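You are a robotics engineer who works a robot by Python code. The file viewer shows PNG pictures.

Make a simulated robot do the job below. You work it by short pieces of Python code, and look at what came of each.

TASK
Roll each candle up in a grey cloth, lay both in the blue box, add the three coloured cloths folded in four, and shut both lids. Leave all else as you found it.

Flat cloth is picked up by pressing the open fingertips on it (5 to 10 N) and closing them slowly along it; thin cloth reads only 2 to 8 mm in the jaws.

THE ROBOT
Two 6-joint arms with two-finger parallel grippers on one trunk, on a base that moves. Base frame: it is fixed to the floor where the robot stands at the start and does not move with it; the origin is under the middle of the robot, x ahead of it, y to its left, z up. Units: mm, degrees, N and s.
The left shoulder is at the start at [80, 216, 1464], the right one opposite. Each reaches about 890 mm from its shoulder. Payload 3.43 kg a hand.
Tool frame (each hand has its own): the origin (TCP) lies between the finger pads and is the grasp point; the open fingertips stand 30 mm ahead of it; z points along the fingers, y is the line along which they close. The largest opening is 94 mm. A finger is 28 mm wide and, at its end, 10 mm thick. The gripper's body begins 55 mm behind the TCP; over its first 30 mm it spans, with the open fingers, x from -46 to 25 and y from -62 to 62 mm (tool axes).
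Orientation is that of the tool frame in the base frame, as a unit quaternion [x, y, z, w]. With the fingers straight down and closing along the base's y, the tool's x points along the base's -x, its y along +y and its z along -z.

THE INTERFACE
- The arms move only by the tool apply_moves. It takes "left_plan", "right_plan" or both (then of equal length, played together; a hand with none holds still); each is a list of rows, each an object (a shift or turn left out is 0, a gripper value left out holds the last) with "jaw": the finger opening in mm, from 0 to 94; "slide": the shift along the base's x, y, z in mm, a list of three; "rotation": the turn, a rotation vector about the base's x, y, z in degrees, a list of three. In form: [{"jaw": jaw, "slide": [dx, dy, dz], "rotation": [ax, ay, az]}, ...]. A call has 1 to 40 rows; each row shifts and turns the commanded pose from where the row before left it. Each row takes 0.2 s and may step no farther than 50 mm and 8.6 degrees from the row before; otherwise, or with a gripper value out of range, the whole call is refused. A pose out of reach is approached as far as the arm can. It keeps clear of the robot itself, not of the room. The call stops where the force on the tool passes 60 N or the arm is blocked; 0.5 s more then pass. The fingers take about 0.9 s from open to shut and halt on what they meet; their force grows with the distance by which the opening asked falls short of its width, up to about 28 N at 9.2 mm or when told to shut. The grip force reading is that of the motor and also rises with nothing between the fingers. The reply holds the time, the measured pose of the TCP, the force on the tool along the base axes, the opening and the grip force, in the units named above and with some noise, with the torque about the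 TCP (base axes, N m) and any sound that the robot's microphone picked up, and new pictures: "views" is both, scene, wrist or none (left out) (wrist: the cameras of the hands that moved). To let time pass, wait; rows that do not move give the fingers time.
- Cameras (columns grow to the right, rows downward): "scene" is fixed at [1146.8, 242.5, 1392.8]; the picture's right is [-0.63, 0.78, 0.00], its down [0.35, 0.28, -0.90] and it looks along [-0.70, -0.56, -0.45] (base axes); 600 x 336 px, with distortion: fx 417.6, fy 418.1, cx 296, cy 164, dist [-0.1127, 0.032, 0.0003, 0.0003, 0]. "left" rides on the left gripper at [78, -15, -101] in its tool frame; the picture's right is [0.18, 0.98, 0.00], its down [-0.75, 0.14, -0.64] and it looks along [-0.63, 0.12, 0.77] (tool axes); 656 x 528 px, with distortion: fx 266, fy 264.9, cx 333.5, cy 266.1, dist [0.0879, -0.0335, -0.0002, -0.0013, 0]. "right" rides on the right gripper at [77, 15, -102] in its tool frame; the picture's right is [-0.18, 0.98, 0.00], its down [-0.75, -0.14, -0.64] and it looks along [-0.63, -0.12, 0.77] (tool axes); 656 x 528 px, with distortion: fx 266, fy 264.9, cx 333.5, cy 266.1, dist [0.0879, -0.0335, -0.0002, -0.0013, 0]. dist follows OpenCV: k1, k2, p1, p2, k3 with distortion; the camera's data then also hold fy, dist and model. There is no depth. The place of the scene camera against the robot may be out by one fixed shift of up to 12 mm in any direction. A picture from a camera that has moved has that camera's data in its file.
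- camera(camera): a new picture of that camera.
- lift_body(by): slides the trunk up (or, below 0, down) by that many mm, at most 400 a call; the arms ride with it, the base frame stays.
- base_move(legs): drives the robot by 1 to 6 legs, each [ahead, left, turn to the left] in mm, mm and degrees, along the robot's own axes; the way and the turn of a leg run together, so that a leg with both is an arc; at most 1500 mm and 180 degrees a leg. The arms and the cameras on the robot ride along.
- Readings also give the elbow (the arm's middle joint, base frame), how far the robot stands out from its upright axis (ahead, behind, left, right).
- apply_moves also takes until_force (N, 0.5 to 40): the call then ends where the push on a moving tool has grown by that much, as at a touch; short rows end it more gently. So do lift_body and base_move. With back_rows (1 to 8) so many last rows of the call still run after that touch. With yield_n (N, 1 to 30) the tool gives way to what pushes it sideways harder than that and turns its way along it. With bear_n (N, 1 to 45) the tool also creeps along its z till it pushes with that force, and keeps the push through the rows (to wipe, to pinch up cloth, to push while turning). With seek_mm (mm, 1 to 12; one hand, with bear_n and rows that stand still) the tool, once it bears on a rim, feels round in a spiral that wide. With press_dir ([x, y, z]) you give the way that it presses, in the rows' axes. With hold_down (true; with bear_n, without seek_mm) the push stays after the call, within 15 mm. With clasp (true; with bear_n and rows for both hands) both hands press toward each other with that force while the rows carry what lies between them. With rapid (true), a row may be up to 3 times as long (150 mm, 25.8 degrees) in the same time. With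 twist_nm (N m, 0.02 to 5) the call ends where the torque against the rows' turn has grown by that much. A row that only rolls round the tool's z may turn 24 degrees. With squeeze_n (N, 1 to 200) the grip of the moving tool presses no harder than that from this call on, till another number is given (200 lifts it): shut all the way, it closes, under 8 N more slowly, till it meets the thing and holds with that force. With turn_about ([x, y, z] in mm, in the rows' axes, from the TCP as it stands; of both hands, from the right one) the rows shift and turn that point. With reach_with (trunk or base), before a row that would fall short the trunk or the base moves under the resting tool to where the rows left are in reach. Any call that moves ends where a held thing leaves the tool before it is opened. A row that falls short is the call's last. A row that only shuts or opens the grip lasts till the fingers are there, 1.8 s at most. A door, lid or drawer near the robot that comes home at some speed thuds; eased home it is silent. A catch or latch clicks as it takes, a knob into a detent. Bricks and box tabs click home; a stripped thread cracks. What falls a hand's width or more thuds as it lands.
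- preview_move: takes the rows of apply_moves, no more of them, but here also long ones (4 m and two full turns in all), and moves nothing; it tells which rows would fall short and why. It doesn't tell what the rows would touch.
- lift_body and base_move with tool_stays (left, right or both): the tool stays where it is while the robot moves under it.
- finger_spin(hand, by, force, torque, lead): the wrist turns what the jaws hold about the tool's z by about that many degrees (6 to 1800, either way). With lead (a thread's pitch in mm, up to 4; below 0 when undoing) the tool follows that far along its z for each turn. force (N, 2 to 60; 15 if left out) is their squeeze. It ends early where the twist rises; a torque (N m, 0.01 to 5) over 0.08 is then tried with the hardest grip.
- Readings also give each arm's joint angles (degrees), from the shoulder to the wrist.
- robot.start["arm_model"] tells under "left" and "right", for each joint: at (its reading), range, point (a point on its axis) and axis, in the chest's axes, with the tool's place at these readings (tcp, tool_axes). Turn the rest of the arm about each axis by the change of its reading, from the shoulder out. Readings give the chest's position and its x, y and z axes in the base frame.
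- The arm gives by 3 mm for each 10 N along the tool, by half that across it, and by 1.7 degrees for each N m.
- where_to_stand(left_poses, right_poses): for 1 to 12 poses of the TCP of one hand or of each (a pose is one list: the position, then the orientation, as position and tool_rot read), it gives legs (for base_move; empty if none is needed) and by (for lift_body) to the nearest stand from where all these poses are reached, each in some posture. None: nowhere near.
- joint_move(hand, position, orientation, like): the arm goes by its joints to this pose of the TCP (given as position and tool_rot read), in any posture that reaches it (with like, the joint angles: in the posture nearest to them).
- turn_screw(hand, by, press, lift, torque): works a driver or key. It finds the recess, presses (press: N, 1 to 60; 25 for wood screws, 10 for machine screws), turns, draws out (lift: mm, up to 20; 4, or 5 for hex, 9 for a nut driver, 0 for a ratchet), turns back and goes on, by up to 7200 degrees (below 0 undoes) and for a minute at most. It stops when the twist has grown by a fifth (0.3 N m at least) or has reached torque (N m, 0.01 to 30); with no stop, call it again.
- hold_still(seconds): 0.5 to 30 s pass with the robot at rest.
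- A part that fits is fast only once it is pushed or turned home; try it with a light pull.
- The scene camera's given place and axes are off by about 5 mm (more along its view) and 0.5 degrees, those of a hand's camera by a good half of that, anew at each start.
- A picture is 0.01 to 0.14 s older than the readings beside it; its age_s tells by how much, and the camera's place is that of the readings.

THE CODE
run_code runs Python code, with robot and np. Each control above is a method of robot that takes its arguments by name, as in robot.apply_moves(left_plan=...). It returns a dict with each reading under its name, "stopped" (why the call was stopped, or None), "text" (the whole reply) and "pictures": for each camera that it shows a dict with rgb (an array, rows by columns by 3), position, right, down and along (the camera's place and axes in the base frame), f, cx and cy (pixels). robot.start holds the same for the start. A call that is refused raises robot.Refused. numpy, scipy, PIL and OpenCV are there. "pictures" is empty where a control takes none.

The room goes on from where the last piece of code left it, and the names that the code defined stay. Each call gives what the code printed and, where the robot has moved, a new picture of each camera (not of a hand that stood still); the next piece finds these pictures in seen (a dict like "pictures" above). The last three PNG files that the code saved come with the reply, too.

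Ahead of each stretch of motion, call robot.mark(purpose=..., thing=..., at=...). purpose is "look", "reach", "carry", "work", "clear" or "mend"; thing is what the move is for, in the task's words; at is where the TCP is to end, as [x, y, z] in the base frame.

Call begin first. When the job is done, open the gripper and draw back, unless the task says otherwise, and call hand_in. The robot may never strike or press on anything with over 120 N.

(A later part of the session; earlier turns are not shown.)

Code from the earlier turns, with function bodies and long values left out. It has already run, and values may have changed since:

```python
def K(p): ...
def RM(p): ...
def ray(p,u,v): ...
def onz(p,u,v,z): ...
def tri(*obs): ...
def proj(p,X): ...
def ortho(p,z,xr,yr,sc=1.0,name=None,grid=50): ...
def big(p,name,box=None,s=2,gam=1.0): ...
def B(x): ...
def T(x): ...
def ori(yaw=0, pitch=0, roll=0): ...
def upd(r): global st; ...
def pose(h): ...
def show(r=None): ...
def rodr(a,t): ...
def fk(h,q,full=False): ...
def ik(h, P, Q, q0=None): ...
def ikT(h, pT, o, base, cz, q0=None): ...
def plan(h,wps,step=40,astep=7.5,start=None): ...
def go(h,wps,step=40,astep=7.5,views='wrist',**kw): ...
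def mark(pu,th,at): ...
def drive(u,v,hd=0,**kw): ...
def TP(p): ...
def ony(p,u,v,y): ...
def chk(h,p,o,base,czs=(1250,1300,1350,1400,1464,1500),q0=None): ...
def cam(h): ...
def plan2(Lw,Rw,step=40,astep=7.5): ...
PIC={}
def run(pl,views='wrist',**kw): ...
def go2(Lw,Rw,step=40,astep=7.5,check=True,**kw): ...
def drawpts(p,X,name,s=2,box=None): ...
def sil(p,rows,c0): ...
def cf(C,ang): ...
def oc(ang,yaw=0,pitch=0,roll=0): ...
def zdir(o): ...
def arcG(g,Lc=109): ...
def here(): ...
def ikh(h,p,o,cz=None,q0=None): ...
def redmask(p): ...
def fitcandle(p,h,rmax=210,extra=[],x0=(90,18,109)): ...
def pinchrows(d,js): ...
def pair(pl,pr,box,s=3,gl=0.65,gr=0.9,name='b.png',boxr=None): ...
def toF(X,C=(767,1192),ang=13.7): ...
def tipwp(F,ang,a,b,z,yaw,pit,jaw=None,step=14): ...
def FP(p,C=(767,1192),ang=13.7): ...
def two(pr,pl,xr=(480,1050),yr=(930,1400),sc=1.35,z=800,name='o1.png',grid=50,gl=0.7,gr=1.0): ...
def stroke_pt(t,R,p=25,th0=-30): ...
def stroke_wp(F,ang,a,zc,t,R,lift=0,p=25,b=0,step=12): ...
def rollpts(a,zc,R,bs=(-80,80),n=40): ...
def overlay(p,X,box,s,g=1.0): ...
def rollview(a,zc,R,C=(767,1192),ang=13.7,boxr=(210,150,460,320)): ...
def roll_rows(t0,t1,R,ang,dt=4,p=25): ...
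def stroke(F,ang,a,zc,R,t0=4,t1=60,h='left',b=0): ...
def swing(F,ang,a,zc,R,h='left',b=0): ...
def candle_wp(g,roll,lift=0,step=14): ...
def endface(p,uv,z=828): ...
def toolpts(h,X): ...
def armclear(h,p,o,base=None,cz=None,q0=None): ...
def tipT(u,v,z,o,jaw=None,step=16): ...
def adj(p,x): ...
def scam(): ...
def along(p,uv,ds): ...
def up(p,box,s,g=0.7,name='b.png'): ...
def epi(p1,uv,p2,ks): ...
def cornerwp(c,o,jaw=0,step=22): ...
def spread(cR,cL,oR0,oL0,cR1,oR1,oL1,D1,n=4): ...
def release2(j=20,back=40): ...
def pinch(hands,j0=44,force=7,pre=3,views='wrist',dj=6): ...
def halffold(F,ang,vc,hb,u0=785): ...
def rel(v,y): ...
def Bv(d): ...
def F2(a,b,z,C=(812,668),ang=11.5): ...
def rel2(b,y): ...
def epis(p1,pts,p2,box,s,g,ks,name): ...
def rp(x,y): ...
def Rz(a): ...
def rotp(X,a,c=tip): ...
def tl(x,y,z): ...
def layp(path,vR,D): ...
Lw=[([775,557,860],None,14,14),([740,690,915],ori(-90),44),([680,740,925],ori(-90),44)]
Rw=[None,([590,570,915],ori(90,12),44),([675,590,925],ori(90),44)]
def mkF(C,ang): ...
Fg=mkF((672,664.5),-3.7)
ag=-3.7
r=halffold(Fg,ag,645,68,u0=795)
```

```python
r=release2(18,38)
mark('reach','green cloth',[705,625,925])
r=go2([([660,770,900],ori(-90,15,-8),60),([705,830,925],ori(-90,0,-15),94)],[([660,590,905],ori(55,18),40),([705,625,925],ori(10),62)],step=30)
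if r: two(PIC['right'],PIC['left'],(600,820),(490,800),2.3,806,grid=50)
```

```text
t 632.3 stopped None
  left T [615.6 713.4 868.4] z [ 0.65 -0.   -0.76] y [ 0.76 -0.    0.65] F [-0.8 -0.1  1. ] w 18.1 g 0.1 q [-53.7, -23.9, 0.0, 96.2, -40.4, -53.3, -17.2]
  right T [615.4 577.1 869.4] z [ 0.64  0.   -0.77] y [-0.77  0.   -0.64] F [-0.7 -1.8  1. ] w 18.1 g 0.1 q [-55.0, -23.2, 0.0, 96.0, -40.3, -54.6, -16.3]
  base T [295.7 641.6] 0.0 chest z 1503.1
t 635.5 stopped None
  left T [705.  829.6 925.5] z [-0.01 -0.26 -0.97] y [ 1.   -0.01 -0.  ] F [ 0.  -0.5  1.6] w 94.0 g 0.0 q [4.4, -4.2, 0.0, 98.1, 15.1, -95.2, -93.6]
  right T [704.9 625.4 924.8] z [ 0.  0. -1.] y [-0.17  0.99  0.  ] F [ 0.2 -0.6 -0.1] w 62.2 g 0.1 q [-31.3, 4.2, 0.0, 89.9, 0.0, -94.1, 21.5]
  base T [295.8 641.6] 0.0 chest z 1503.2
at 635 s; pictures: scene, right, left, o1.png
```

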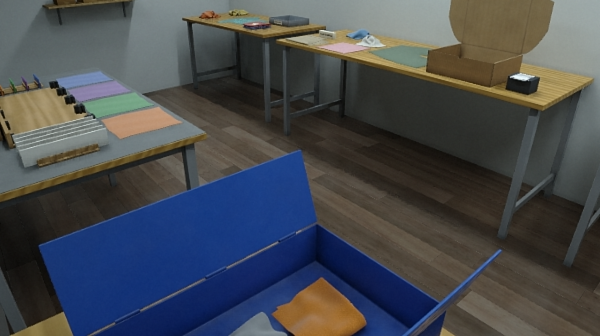

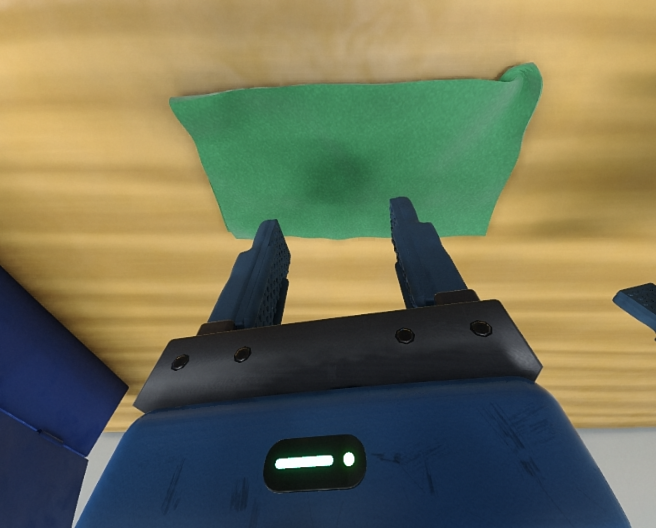

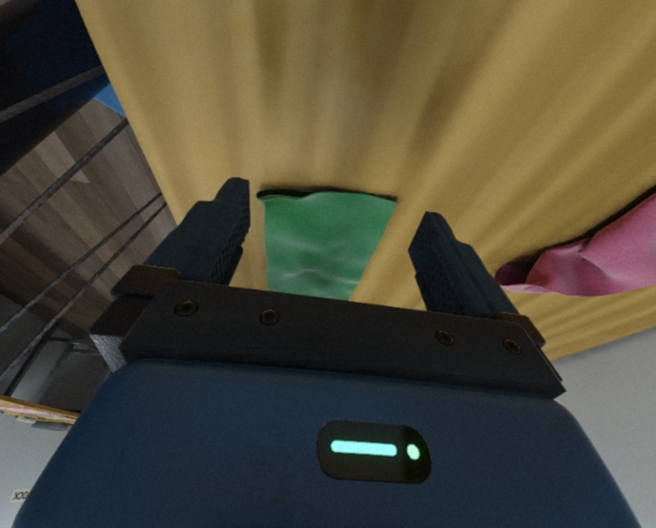

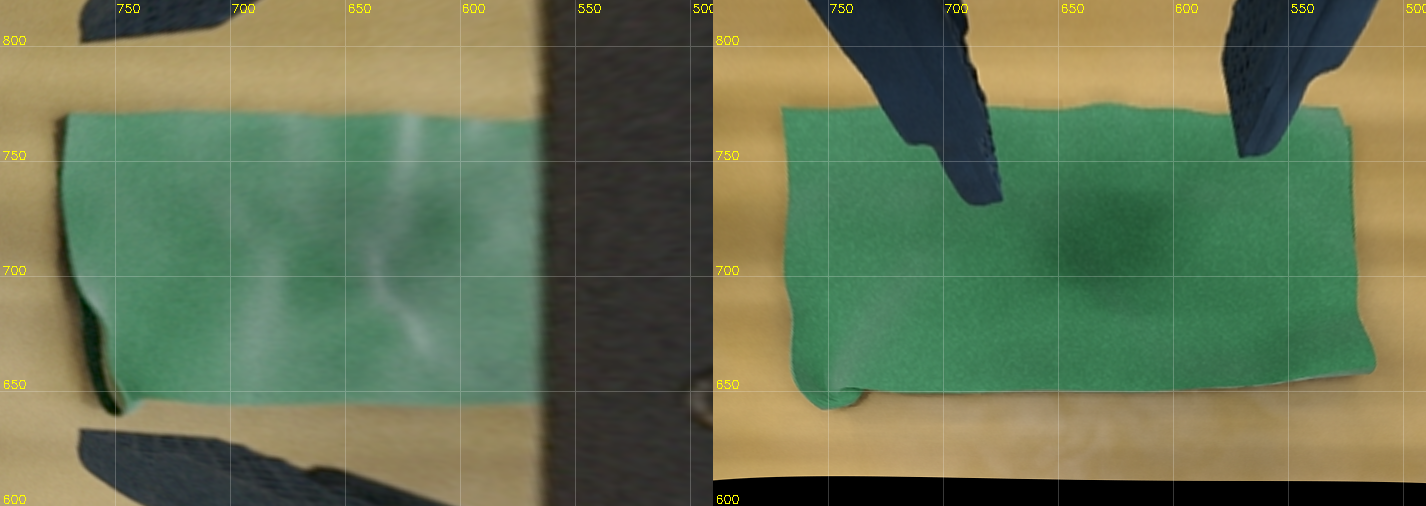

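```python
r=go2(None,[([707,645,870],ori(0),62),([707,647,836],ori(0),62,16)],step=25,views='none')
mark('work','green cloth folded in four',[707,647,833])
r=pinch(['right'],j0=62,force=9,dj=6)
up(PIC['right'],(130,0,530,330),2.6,0.9)
pl=cam('left');up(pl,(220,150,440,320),5,0.6,'c.png')
```

```text
t 637.1 stopped None
  left T [705.1 829.5 925.4] z [-0.01 -0.26 -0.97] y [ 1.   -0.01 -0.  ] F [0.1 0.2 1.5] w 94.0 g 0.1 q [4.3, -4.2, 0.0, 98.1, 15.0, -95.2, -93.6]
  right T [707.2 646.4 835.6] z [ 0.  0. -1.] y [-0.  1.  0.] F [-0.1 -0.9  1.6] w 62.2 g 0.1 q [-33.7, 9.4, 0.0, 66.9, 0.0, -76.3, 33.6]
  base T [295.7 641.6] 0.0 chest z 1503.2
t 641.2 stopped None
  left T [704.5 829.5 925.7] z [-0.01 -0.26 -0.97] y [ 1.   -0.01 -0.  ] F [-0.2  0.3  1.3] w 94.0 g 0.1 q [4.3, -4.2, 0.0, 98.1, 15.0, -95.1, -93.6]
  right T [708.4 647.6 832.5] z [ 0. -0. -1.] y [-0.01  1.   -0.  ] F [1.5 0.5 8.7] w 11.2 g 26.2 q [-33.8, 10.1, 0.0, 65.4, -0.1, -75.5, 33.6]
  base T [295.7 641.6] 0.0 chest z 1503.2
at 641 s; pictures: scene, right, b.png, c.png
```

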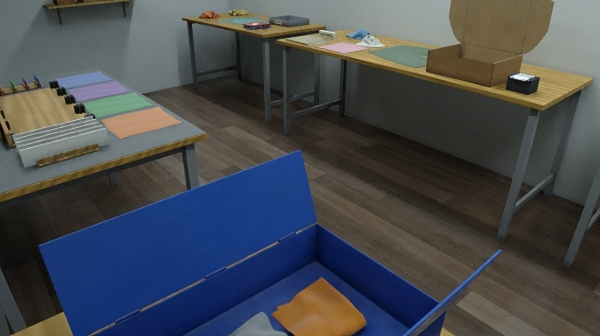

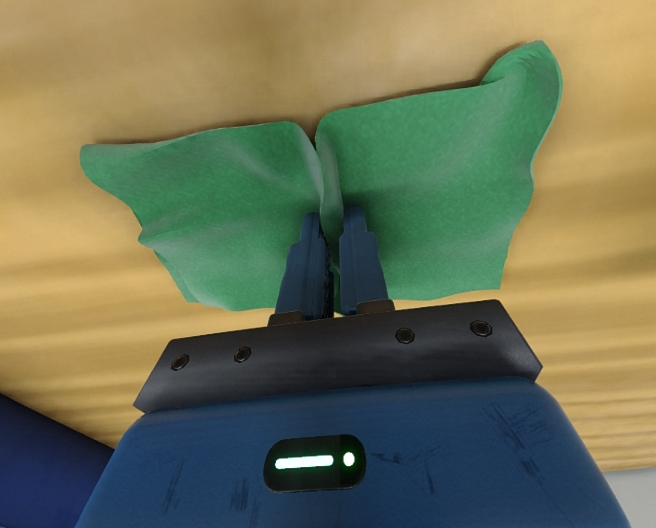

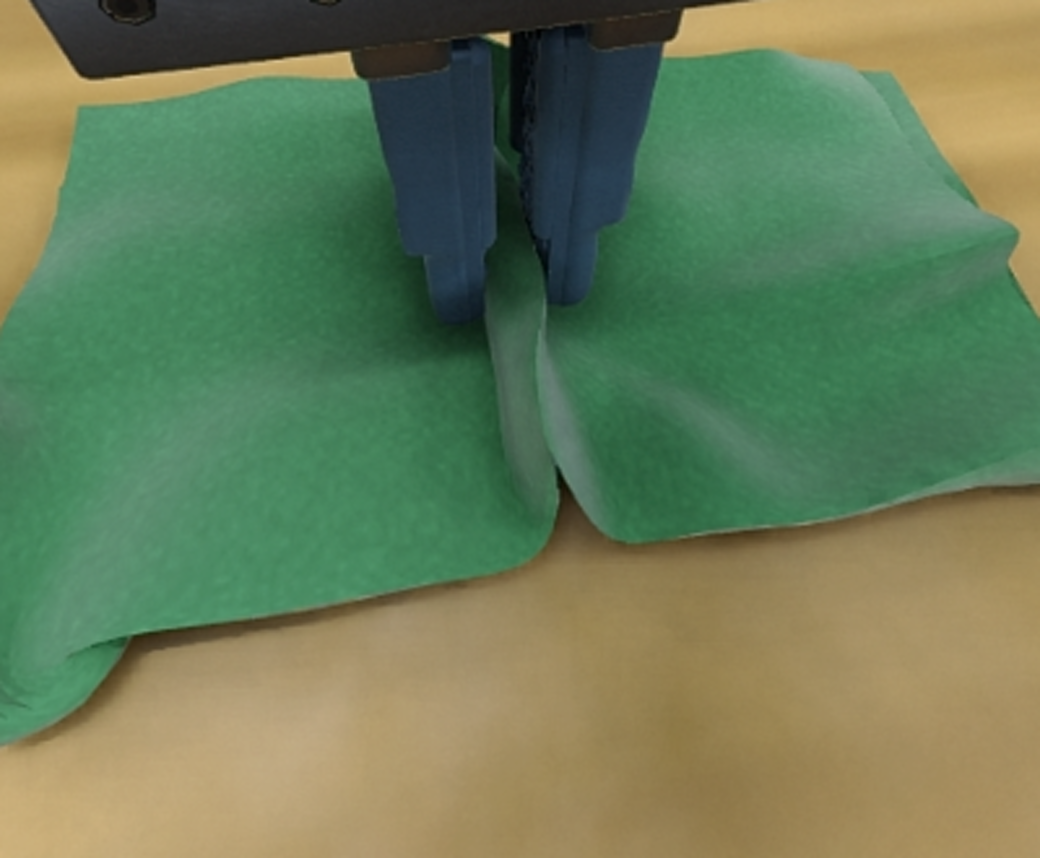

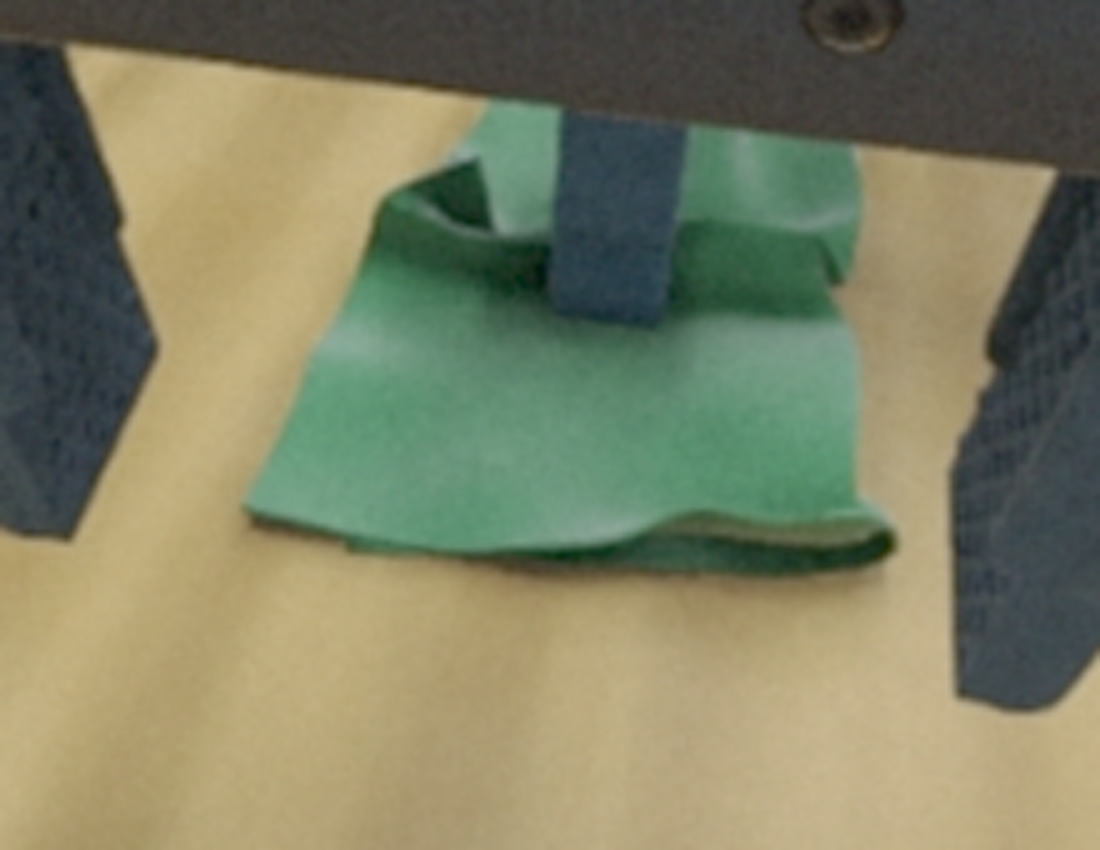

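```python
Rw=[([708.4,647.6,880],ori(0),0,16),([715,640,965],ori(-15),0,20),tipT(730,615,990,ori(-88,0,12),0,20)]
Lw=[None,([712,830,950],oc(-90,0,32),90),([730,800,965],oc(-88,0,68),84)]
pl_=plan2(Lw,Rw,25,6);print(robot.preview_move(**pl_)['text'][:500],len(pl_['left_plan']))
print(armclear('right',np.array(Rw[-1][0],float),Rw[-1][1],(296,642),1503),armclear('left',np.array(Lw[-1][0],float),Lw[-1][1],(296,642),1503))
print([ (j['range']) for j in robot.start['arm_model']['right']['joints']] if 'joints' in robot.start['arm_model']['right'] else robot.start['arm_model']['right'].keys())
for bv in (100,50,0,-46):
    print(bv,[armclear('left',*tipT(720,v,z,ori(0,0,ro))[:2],(200,bv),1503) for v,z,ro in((20,950,0),(125,840,-30))])
```

```text
every row is in reach 21
{'err': 0.0, 'clear': 203, 'elbow': [441.0, 452.0, 1146.0], 'q': [-22.0, 5.0, 105.0, 12.0, -105.0, 113.0]} {'err': 0.0, 'clear': 589, 'elbow': [441.0, 882.0, 1146.0], 'q': [21.0, 5.0, 72.0, 64.0, -102.0, -109.0]}
dict_keys(['at', 'range', 'point', 'axis', 'slides', 'tcp', 'tool_axes'])
100 [{'err': 0.0, 'clear': 126, 'elbow': [455.0, 198.0, 1206.0], 'q': [-34.0, 30.0, 63.0, 0.0, -93.0, 34.0]}, {'err': 0.0, 'clear': 71, 'elbow': [432.0, 291.0, 1173.0], 'q': [-9.0, 19.0, 54.0, 32.0, -70.0, -1.0]}]
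50 [{'err': 0.0, 'clear': 126, 'elbow': [441.0, 176.0, 1189.0], 'q': [-29.0, 25.0, 71.0, 0.0, -96.0, 29.0]}, {'err': 0.0, 'clear': 80, 'elbow': [427.0, 258.0, 1170.0], 'q': [-3.0, 18.0, 55.0, 31.0, -74.0, -6.0]}]
0 [{'err': 0.0, 'clear': 126, 'elbow': [428.0, 150.0, 1177.0], 'q': [-24.0, 21.0, 77.0, 0.0, -98.0, 24.0]}, {'err': 0.0, 'clear': 81, 'elbow': [427.0, 225.0, 1170.0], 'q': [4.0, 18.0, 55.0, 31.0, -77.0, -12.0]}]
-46 [{'err': 0.0, 'clear': 126, 'elbow': [417.0, 123.0, 1169.0], 'q': [-19.0, 18.0, 82.0, 0.0, -99.0, 19.0]}, {'err': 0.0, 'clear': 81, 'elbow': [432.0, 195.0, 1173.0], 'q': [9.0, 19.0, 54.0, 30.0, -80.0, -17.0]}]
at 641 s; pictures: scene
```

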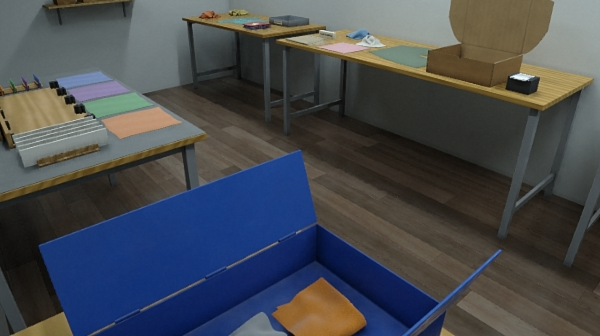

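```python
mark('work','green cloth folded in four',Rw[-1][0])
r=run(pl_)
pl=cam('left');pr=cam('right')
up(pl,(180,60,500,330),3.6,0.6,'b.png'); up(pr,(200,0,460,300),3.5,0.8,'c.png')
```

```text
t 645.9 stopped None
  left T [731.6 800.6 965.8] z [ 0.03 -0.93 -0.37] y [1.   0.04 0.  ] F [-0.3  1.2  1.9] w 84.0 g 0.0 q [20.9, 5.2, 0.0, 72.7, 63.9, -102.5, -108.8]
  right T [ 728.8  606.9 1015.1] z [-0.    0.21 -0.98] y [1.   0.03 0.  ] F [ 1.2 -0.8  1.9] w 3.8 g 10.8 q [-21.4, 4.5, 0.0, 105.0, 11.6, -104.8, 113.0]
  base T [295.7 641.6] 0.0 chest z 1503.2
at 646 s; pictures: scene, right, left, b.png, c.png
```

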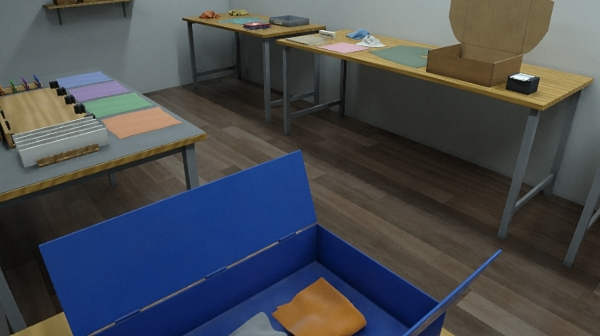

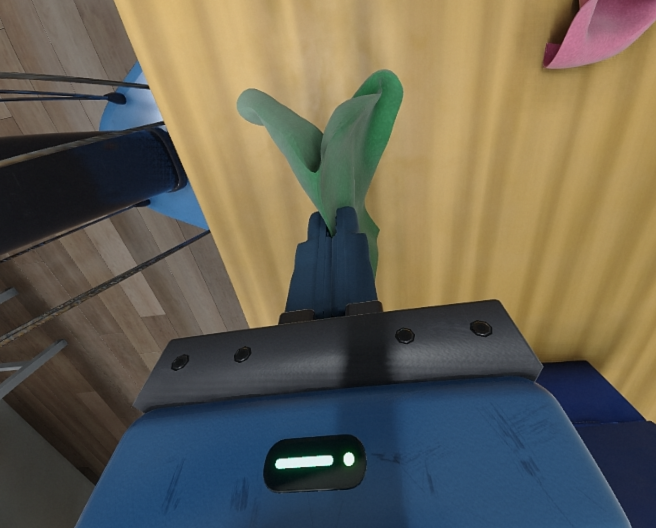

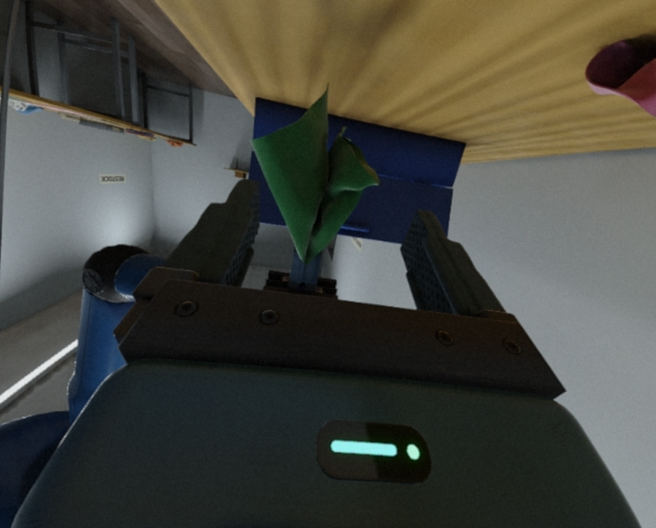

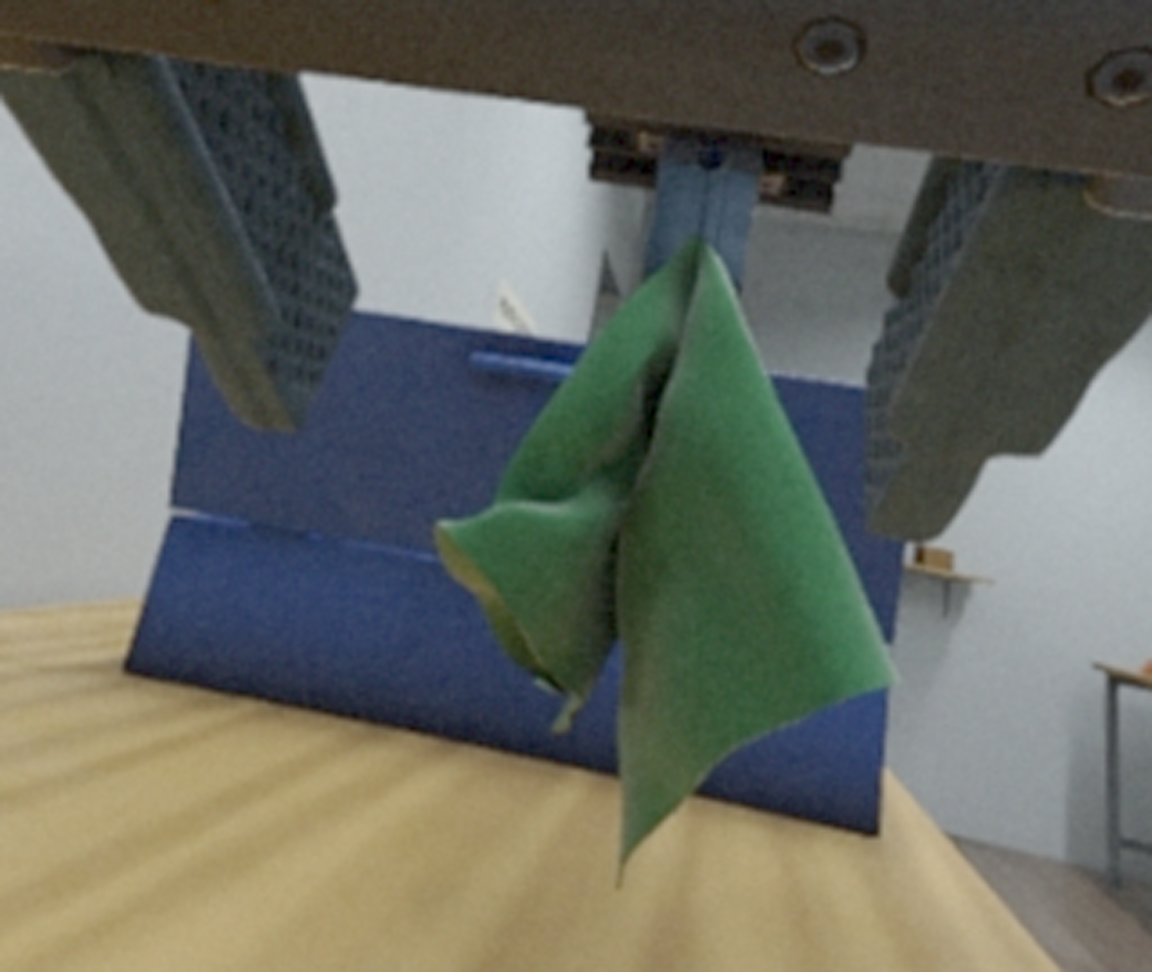

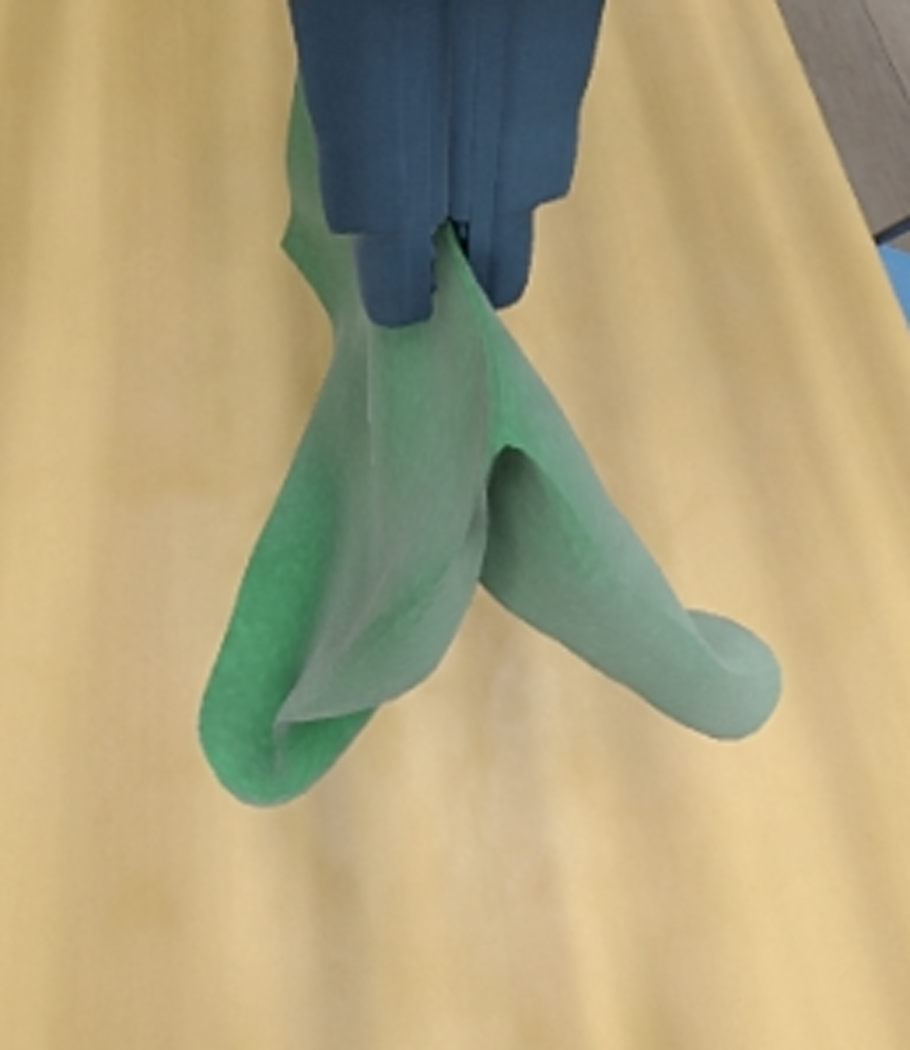

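```python
tip=toolpts('right',[[0,0,30]])[0];print(tip)
def lp(x,y): return (500-x/3.6-.5,330-y/3.6-.5)
epis(pl,[lp(620,885),lp(895,682),lp(438,525),lp(560,733),lp(702,240)],pr,(200,0,460,300),3.5,0.8,range(220,380,20),'c.png')
for nm,uv in dict(low=lp(620,885),nearlobe=lp(895,682),farlobe=lp(438,525),low2=lp(560,733),M=lp(702,240)).items():
    o,d=ray(pl,*uv);print(nm,[((o+d*k).round().tolist(),round(np.linalg.norm(o+d*k-tip))) for k in (240,280,320,360)])
```

```text
[728.69721272 613.17665119 985.76509198]
low [([723.0, 692.0, 868.0], 142), ([724.0, 653.0, 857.0], 135), ([726.0, 615.0, 846.0], 140), ([727.0, 577.0, 835.0], 155)]
nearlobe [([671.0, 687.0, 914.0], 118), ([664.0, 648.0, 911.0], 105), ([657.0, 609.0, 908.0], 106), ([650.0, 570.0, 905.0], 121)]
farlobe [([776.0, 691.0, 928.0], 108), ([786.0, 652.0, 927.0], 91), ([797.0, 614.0, 926.0], 90), ([807.0, 575.0, 926.0], 106)]
low2 [([740.0, 688.0, 891.0], 121), ([745.0, 649.0, 884.0], 109), ([749.0, 610.0, 877.0], 111), ([753.0, 571.0, 870.0], 126)]
M [([725.0, 694.0, 1005.0], 83), ([726.0, 656.0, 1017.0], 53), ([728.0, 618.0, 1029.0], 44), ([730.0, 580.0, 1042.0], 65)]
at 646 s; pictures: c.png
```

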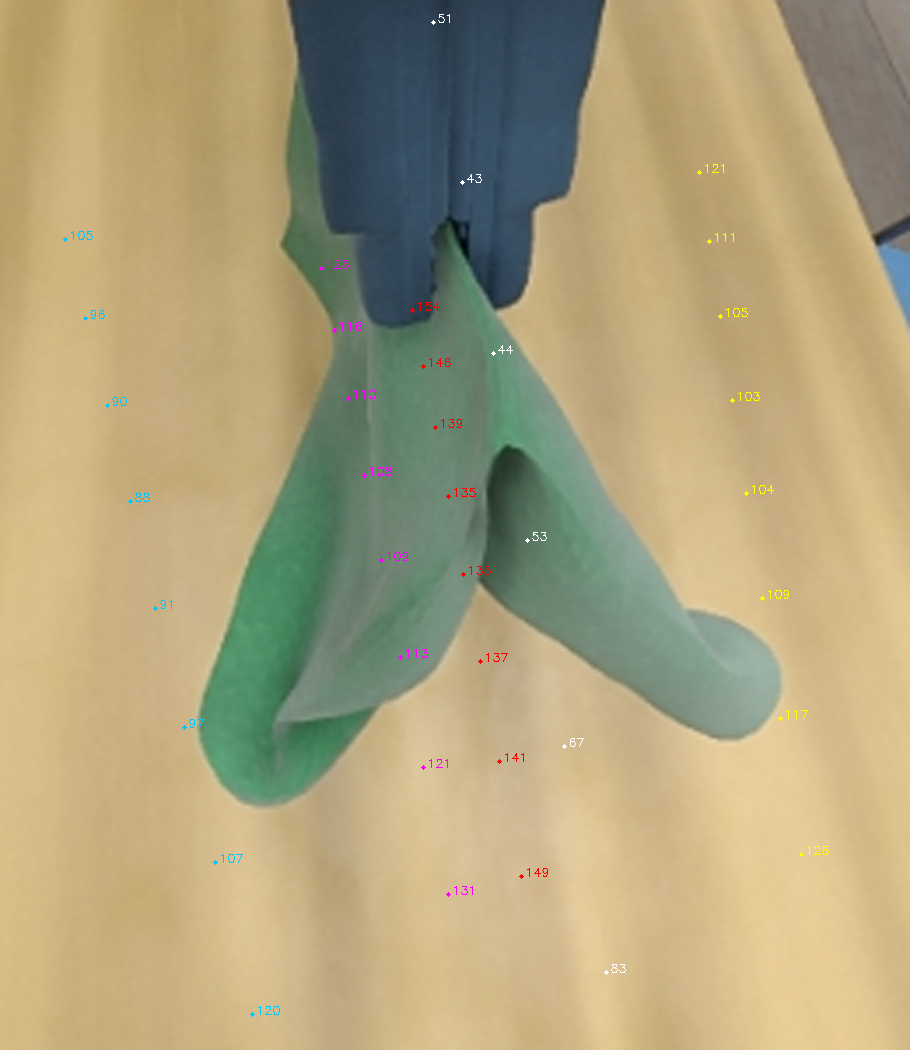

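```python
mark('look','green cloth',[730,615,1020])
r=go2(None,[tipT(730,615,990,ori(25,0,0),0,20)],astep=6)
pl=cam('left');pr=cam('right')
up(pl,(180,60,500,330),3.6,0.6,'b.png'); up(pr,(200,0,460,300),3.5,0.8,'c.png')
```

```text
t 650.6 stopped None
  left T [731.8 800.9 965.6] z [ 0.03 -0.93 -0.37] y [1.   0.04 0.  ] F [-0.6  1.2  2.1] w 84.0 g 0.1 q [20.9, 5.1, 0.0, 72.7, 63.9, -102.4, -108.8]
  right T [ 728.6  614.9 1021.2] z [-0.    0.01 -1.  ] y [-0.42  0.91  0.01] F [ 0.9 -1.1  0.1] w 3.6 g 10.4 q [-28.0, 8.0, 0.0, 102.5, 0.4, -110.5, 3.5]
  base T [295.7 641.6] 0.0 chest z 1503.2
at 651 s; pictures: scene, right, b.png, c.png
```

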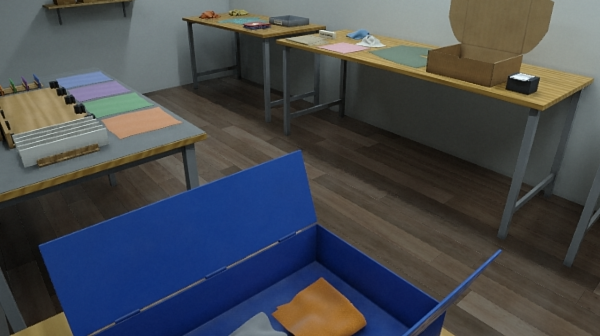

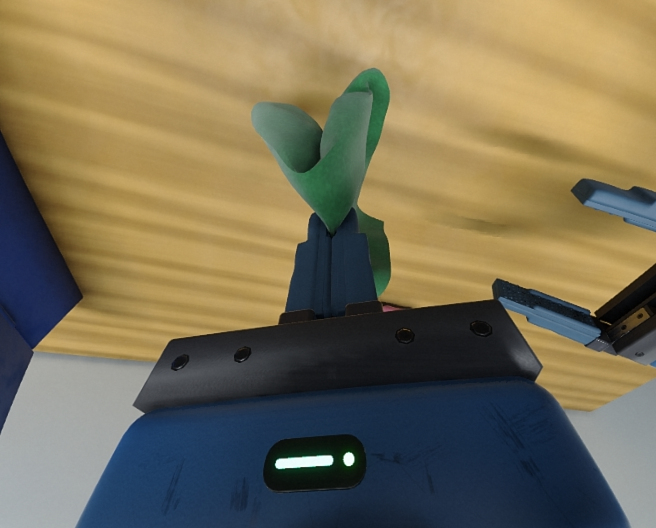

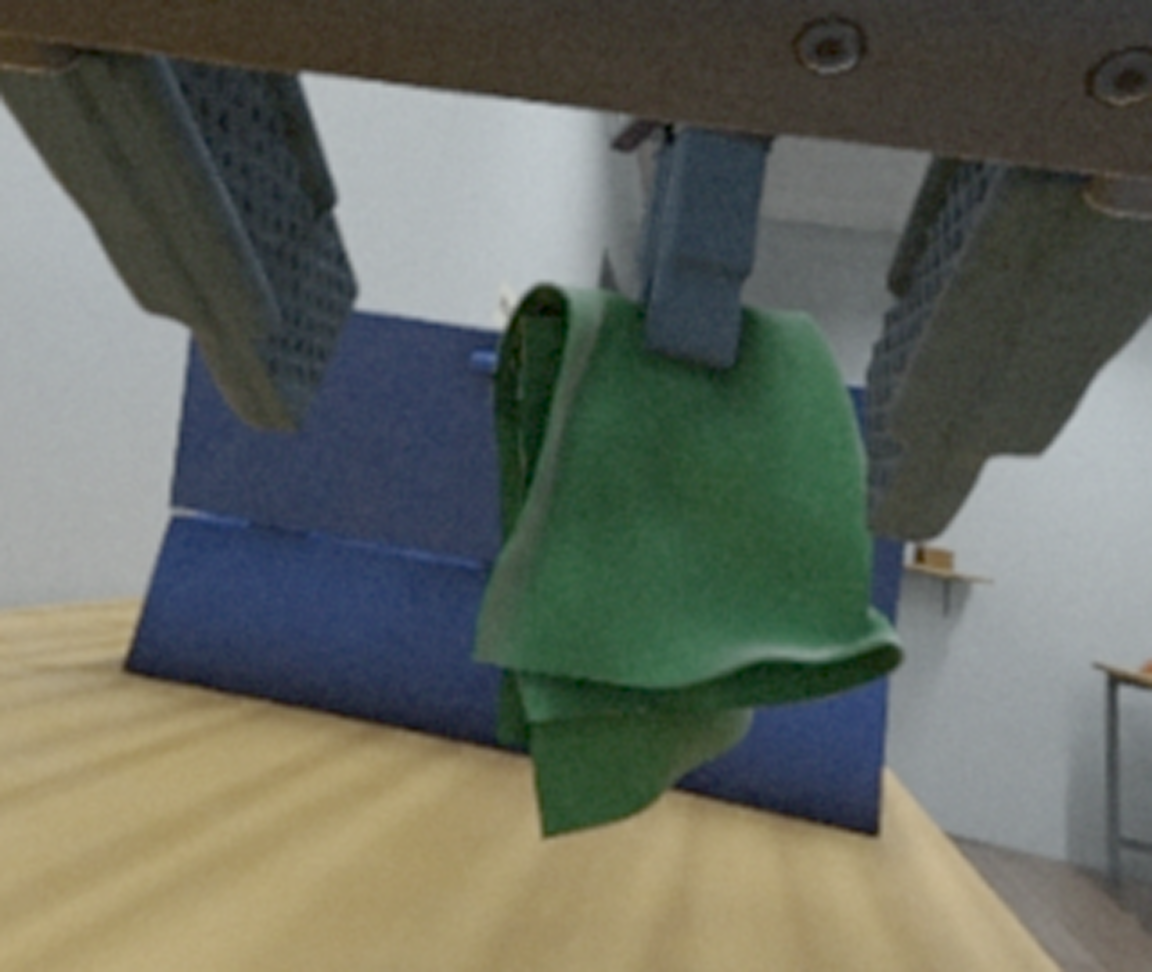

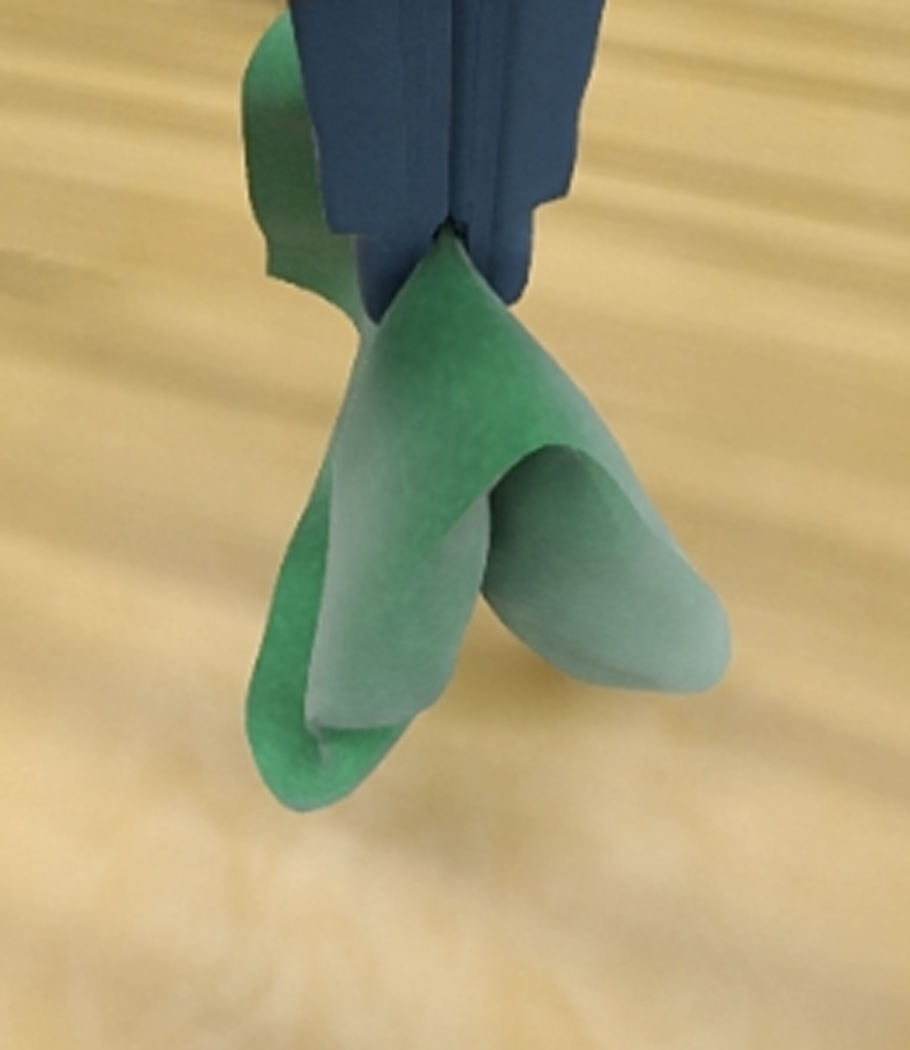

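```python
tip=toolpts('right',[[0,0,30]])[0]
ya=np.radians(25);ea=np.array([np.cos(ya),np.sin(ya),0]);eb=np.array([-np.sin(ya),np.cos(ya),0])
for nm,(x,y),bs in [('topL',(475,660),(20,35,50)),('inL',(527,720),(5,15,30)),('topR',(500,740),(-5,-15,-30)),('inR',(543,835),(10,-3,-15)),('EL',(902,655),(20,35,50)),('N',(545,288),(0,)),('M',(805,315),(0,)),('lobeR',(752,722),(-30,-50))]:
    o,d=ray(pl,*lp(x,y));out=[]
    for b in bs:
        k=(b-(o-tip)@eb)/(d@eb);X=o+d*k-tip;out.append((round(X@ea),b,round(X[2])))
    print(nm,out)
X,e=tri((pl,*lp(475,660)),(pr,460-268/3.5-.5,300-275/3.5-.5));X=X-tip;print('topL tri',round(X@ea),round(X@eb),round(X[2]),e)
up(pl,(320,130,390,270),8,0.5,'b.png')
```

```text
topL [(53, 20, -94), (57, 35, -92), (60, 50, -90)]
inL [(32, 5, -109), (35, 15, -107), (40, 30, -104)]
topR [(36, -5, -116), (33, -15, -118), (29, -30, -121)]
inR [(24, 10, -133), (20, -3, -137), (16, -15, -140)]
EL [(-73, 20, -76), (-62, 35, -75), (-51, 50, -74)]
N [(49, 0, 10)]
M [(-42, 0, 23)]
lobeR [(-54, -30, -107), (-65, -50, -110)]
topL tri 59 38 -91 [1.1, 1.1]
at 651 s; pictures: b.png
```

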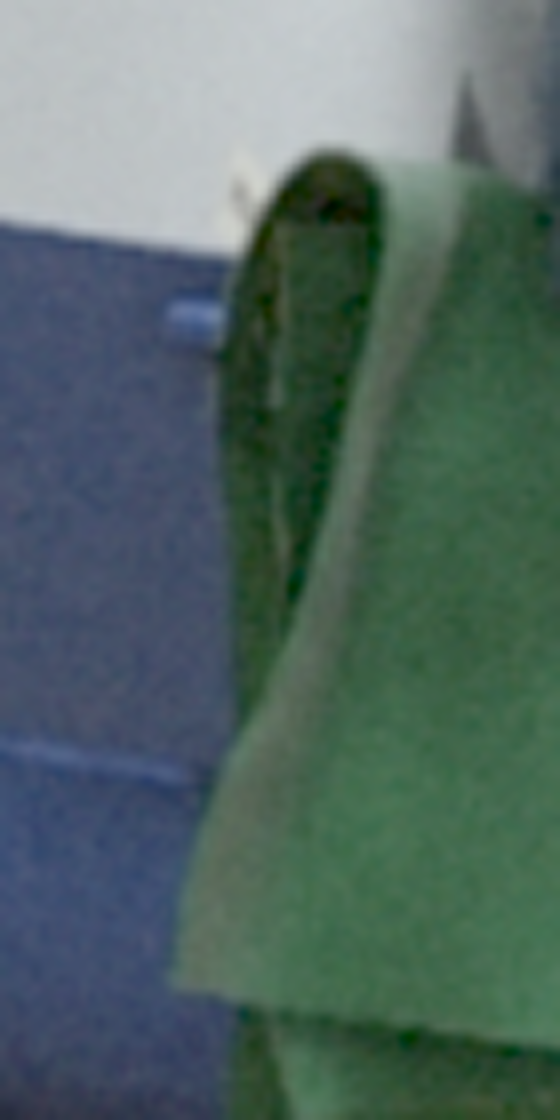

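```python
for bu in (200,225,240):
    print(bu)
    for w in [([505,325,1085],ori(90,16)),([510,210,1095],ori(90,19)),([580,195,1100],ori(90,16)),tipT(660,200,1050,ori(90,10))[:2],tipT(660,200,948,ori(90,0))[:2],tipT(750,200,820,ori(90,-20))[:2],tipT(775,200,850,ori(90,-12))[:2]]:
        print('  ',armclear('right',np.array(w[0],float),w[1],(bu,400),1503))
```

```text
200
   {'err': 0.0, 'clear': 214, 'elbow': [226.0, 140.0, 1146.0], 'q': [-40.0, -17.0, 139.0, -11.0, -109.0, -55.0]}
   {'err': 0.0, 'clear': 249, 'elbow': [153.0, 165.0, 1162.0], 'q': [-9.0, -26.0, 146.0, -3.0, -101.0, -82.0]}
   {'err': 0.0, 'clear': 231, 'elbow': [245.0, 183.0, 1141.0], 'q': [-2.0, -11.0, 137.0, -1.0, -110.0, -88.0]}
   {'err': 0.0, 'clear': 207, 'elbow': [331.0, 187.0, 1143.0], 'q': [-3.0, 2.0, 120.0, -0.0, -112.0, -88.0]}
   {'err': 0.0, 'clear': 141, 'elbow': [343.0, 187.0, 1144.0], 'q': [-2.0, 4.0, 99.0, 0.0, -104.0, -88.0]}
   {'err': 29.7, 'clear': 125, 'elbow': [557.0, 192.0, 1267.0], 'q': [-2.0, 44.0, 12.0, 1.0, -73.0, -89.0]}
   {'err': 4.7, 'clear': 125, 'elbow': [567.0, 192.0, 1279.0], 'q': [-2.0, 46.0, 12.0, 0.0, -70.0, -88.0]}
225
   {'err': 0.0, 'clear': 214, 'elbow': [240.0, 121.0, 1150.0], 'q': [-44.0, -20.0, 141.0, -12.0, -109.0, -51.0]}
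   {'err': 10.8, 'clear': 239, 'elbow': [154.0, 156.0, 1173.0], 'q': [-11.0, -31.0, 147.0, -4.0, -98.0, -80.0]}
   {'err': 0.0, 'clear': 231, 'elbow': [243.0, 181.0, 1144.0], 'q': [-3.0, -16.0, 141.0, -1.0, -109.0, -88.0]}
   {'err': 0.0, 'clear': 208, 'elbow': [333.0, 186.0, 1140.0], 'q': [-3.0, -1.0, 124.0, -0.0, -113.0, -87.0]}
   {'err': 0.0, 'clear': 141, 'elbow': [344.0, 186.0, 1141.0], 'q': [-2.0, 0.0, 104.0, 0.0, -104.0, -88.0]}
   {'err': 13.7, 'clear': 124, 'elbow': [578.0, 193.0, 1262.0], 'q': [-2.0, 43.0, 12.0, 1.0, -74.0, -89.0]}
   {'err': 0.0, 'clear': 124, 'elbow': [538.0, 191.0, 1224.0], 'q': [-2.0, 34.0, 36.0, 0.0, -82.0, -88.0]}
240
   {'err': 0.0, 'clear': 214, 'elbow': [251.0, 109.0, 1153.0], 'q': [-48.0, -22.0, 142.0, -12.0, -109.0, -48.0]}
   {'err': 18.5, 'clear': 231, 'elbow': [155.0, 150.0, 1180.0], 'q': [-12.0, -33.0, 147.0, -4.0, -96.0, -79.0]}
   {'err': 0.0, 'clear': 231, 'elbow': [241.0, 180.0, 1147.0], 'q': [-3.0, -18.0, 143.0, -1.0, -109.0, -87.0]}
   {'err': 0.0, 'clear': 207, 'elbow': [333.0, 185.0, 1139.0], 'q': [-3.0, -4.0, 127.0, -1.0, -113.0, -87.0]}
   {'err': 0.0, 'clear': 141, 'elbow': [343.0, 186.0, 1140.0], 'q': [-3.0, -2.0, 106.0, 0.0, -104.0, -87.0]}
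   {'err': 4.3, 'clear': 125, 'elbow': [590.0, 192.0, 1259.0], 'q': [-2.0, 42.0, 12.0, 1.0, -74.0, -88.0]}
   {'err': 0.0, 'clear': 124, 'elbow': [530.0, 191.0, 1206.0], 'q': [-2.0, 30.0, 44.0, 0.0, -85.0, -88.0]}
at 651 s; pictures: none, as the robot has not moved
```

```python
mark('carry','green cloth',[660,200,1085])
r=go2([([735,840,1000],oc(-90,0,20),60)],[([600,583,1085],ori(90,16),0,20)],step=20,astep=6,views='none')
r=drive(200,395)
r=go2(None,[([508,215,1095],ori(90,19),0,22),([580,198,1100],ori(90,16),0,20),tipT(668,200,1060,ori(90,8),0,18)],step=22,views='both')
if r:
    sc_=scam(); big(sc_,'b.png',(320,170,480,336),6.5,0.65)
```

```text
t 654.0 stopped None
  left T [ 734.2  839.4 1000.6] z [ 0.   -0.34 -0.94] y [ 1. -0.  0.] F [-0.9 -0.7  1.4] w 60.0 g 0.1 q [8.2, 1.2, 0.0, 104.8, 20.7, -107.7, -92.4]
  right T [ 600.8  583.8 1084.6] z [ 0.27 -0.   -0.96] y [-0.96  0.   -0.27] F [-0.8 -2.   1. ] w 3.6 g 11.1 q [-43.3, -15.1, 0.0, 137.4, -11.5, -110.4, -51.7]
  base T [295.7 641.6] 0.0 chest z 1503.2
t 657.5 stopped None
  left T [ 637.   591.9 1001.1] z [ 0.   -0.34 -0.94] y [1. 0. 0.] F [-1.3 -0.3  1.4] w 60.0 g 0.0 q [8.2, 1.2, 0.0, 104.8, 20.8, -107.7, -92.4]
  right T [ 504.6  335.1 1085. ] z [ 0.28  0.01 -0.96] y [-0.96 -0.   -0.28] F [ 0.4 -0.3  1.3] w 3.6 g 10.1 q [-43.3, -15.3, 0.0, 137.6, -11.4, -110.0, -51.6]
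  base T [204.3 393.9] 0.4 chest z 1503.2
PREVIEW: right hand would fall short: row 15 (row 15: joint 5 at its end (1 is at the shoulder); short by 8.0 mm and 1.0 degrees; no clear posture reaches the last pose from here; it does with the base -71.0 mm ahead and 71.0 to the left; it does with the tool turned by [-3.0, -15.0, 0.0] degrees about the base axes; with reach_with the robot looks for a place from which the rows are in reach)
at 658 s; pictures: scene, right, left
```

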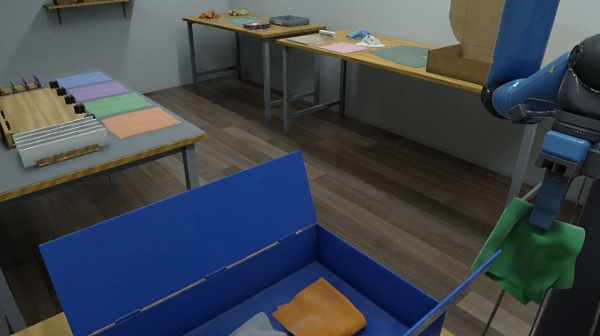

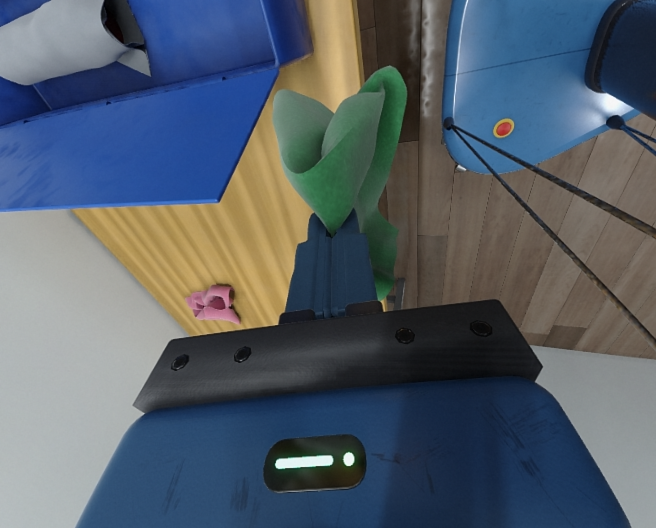

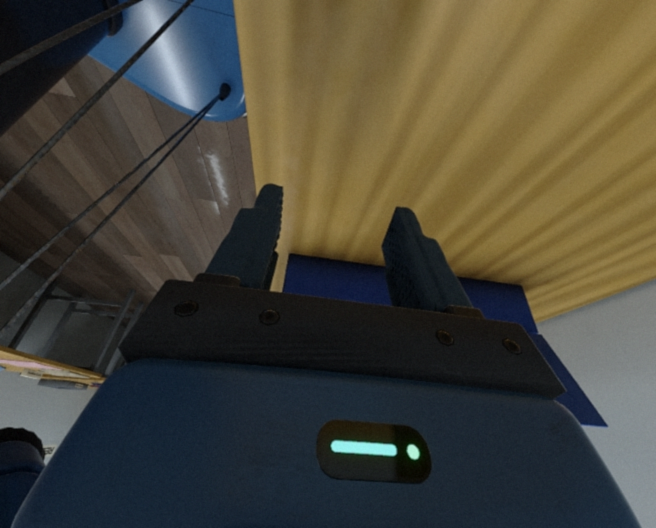

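```python
r=go2(None,[([508,215,1095],ori(90,19),0,22),([580,198,1100],ori(90,17),0,20),tipT(655,200,1066,ori(90,14),0,18),tipT(668,200,1035,ori(90,7),0,16)],step=22,views='both')
if r:
    sc_=scam(); big(sc_,'b.png',(320,170,480,336),6.5,0.65)
```

```text
t 661.8 stopped None
  left T [ 637.6  593.  1000.6] z [ 0.   -0.34 -0.94] y [1. 0. 0.] F [-0.4  0.2  1.3] w 60.0 g 0.1 q [8.2, 1.2, 0.0, 104.8, 20.8, -107.7, -92.4]
  right T [ 664.6  201.2 1064.9] z [ 0.13 -0.   -0.99] y [-0.99  0.   -0.13] F [ 0.3 -1.8  1.8] w 3.6 g 10.3 q [-3.4, 3.8, 0.0, 115.8, -0.5, -112.4, -86.2]
  base T [204.3 394.1] 0.4 chest z 1503.2
at 662 s; pictures: scene, right, b.png
```

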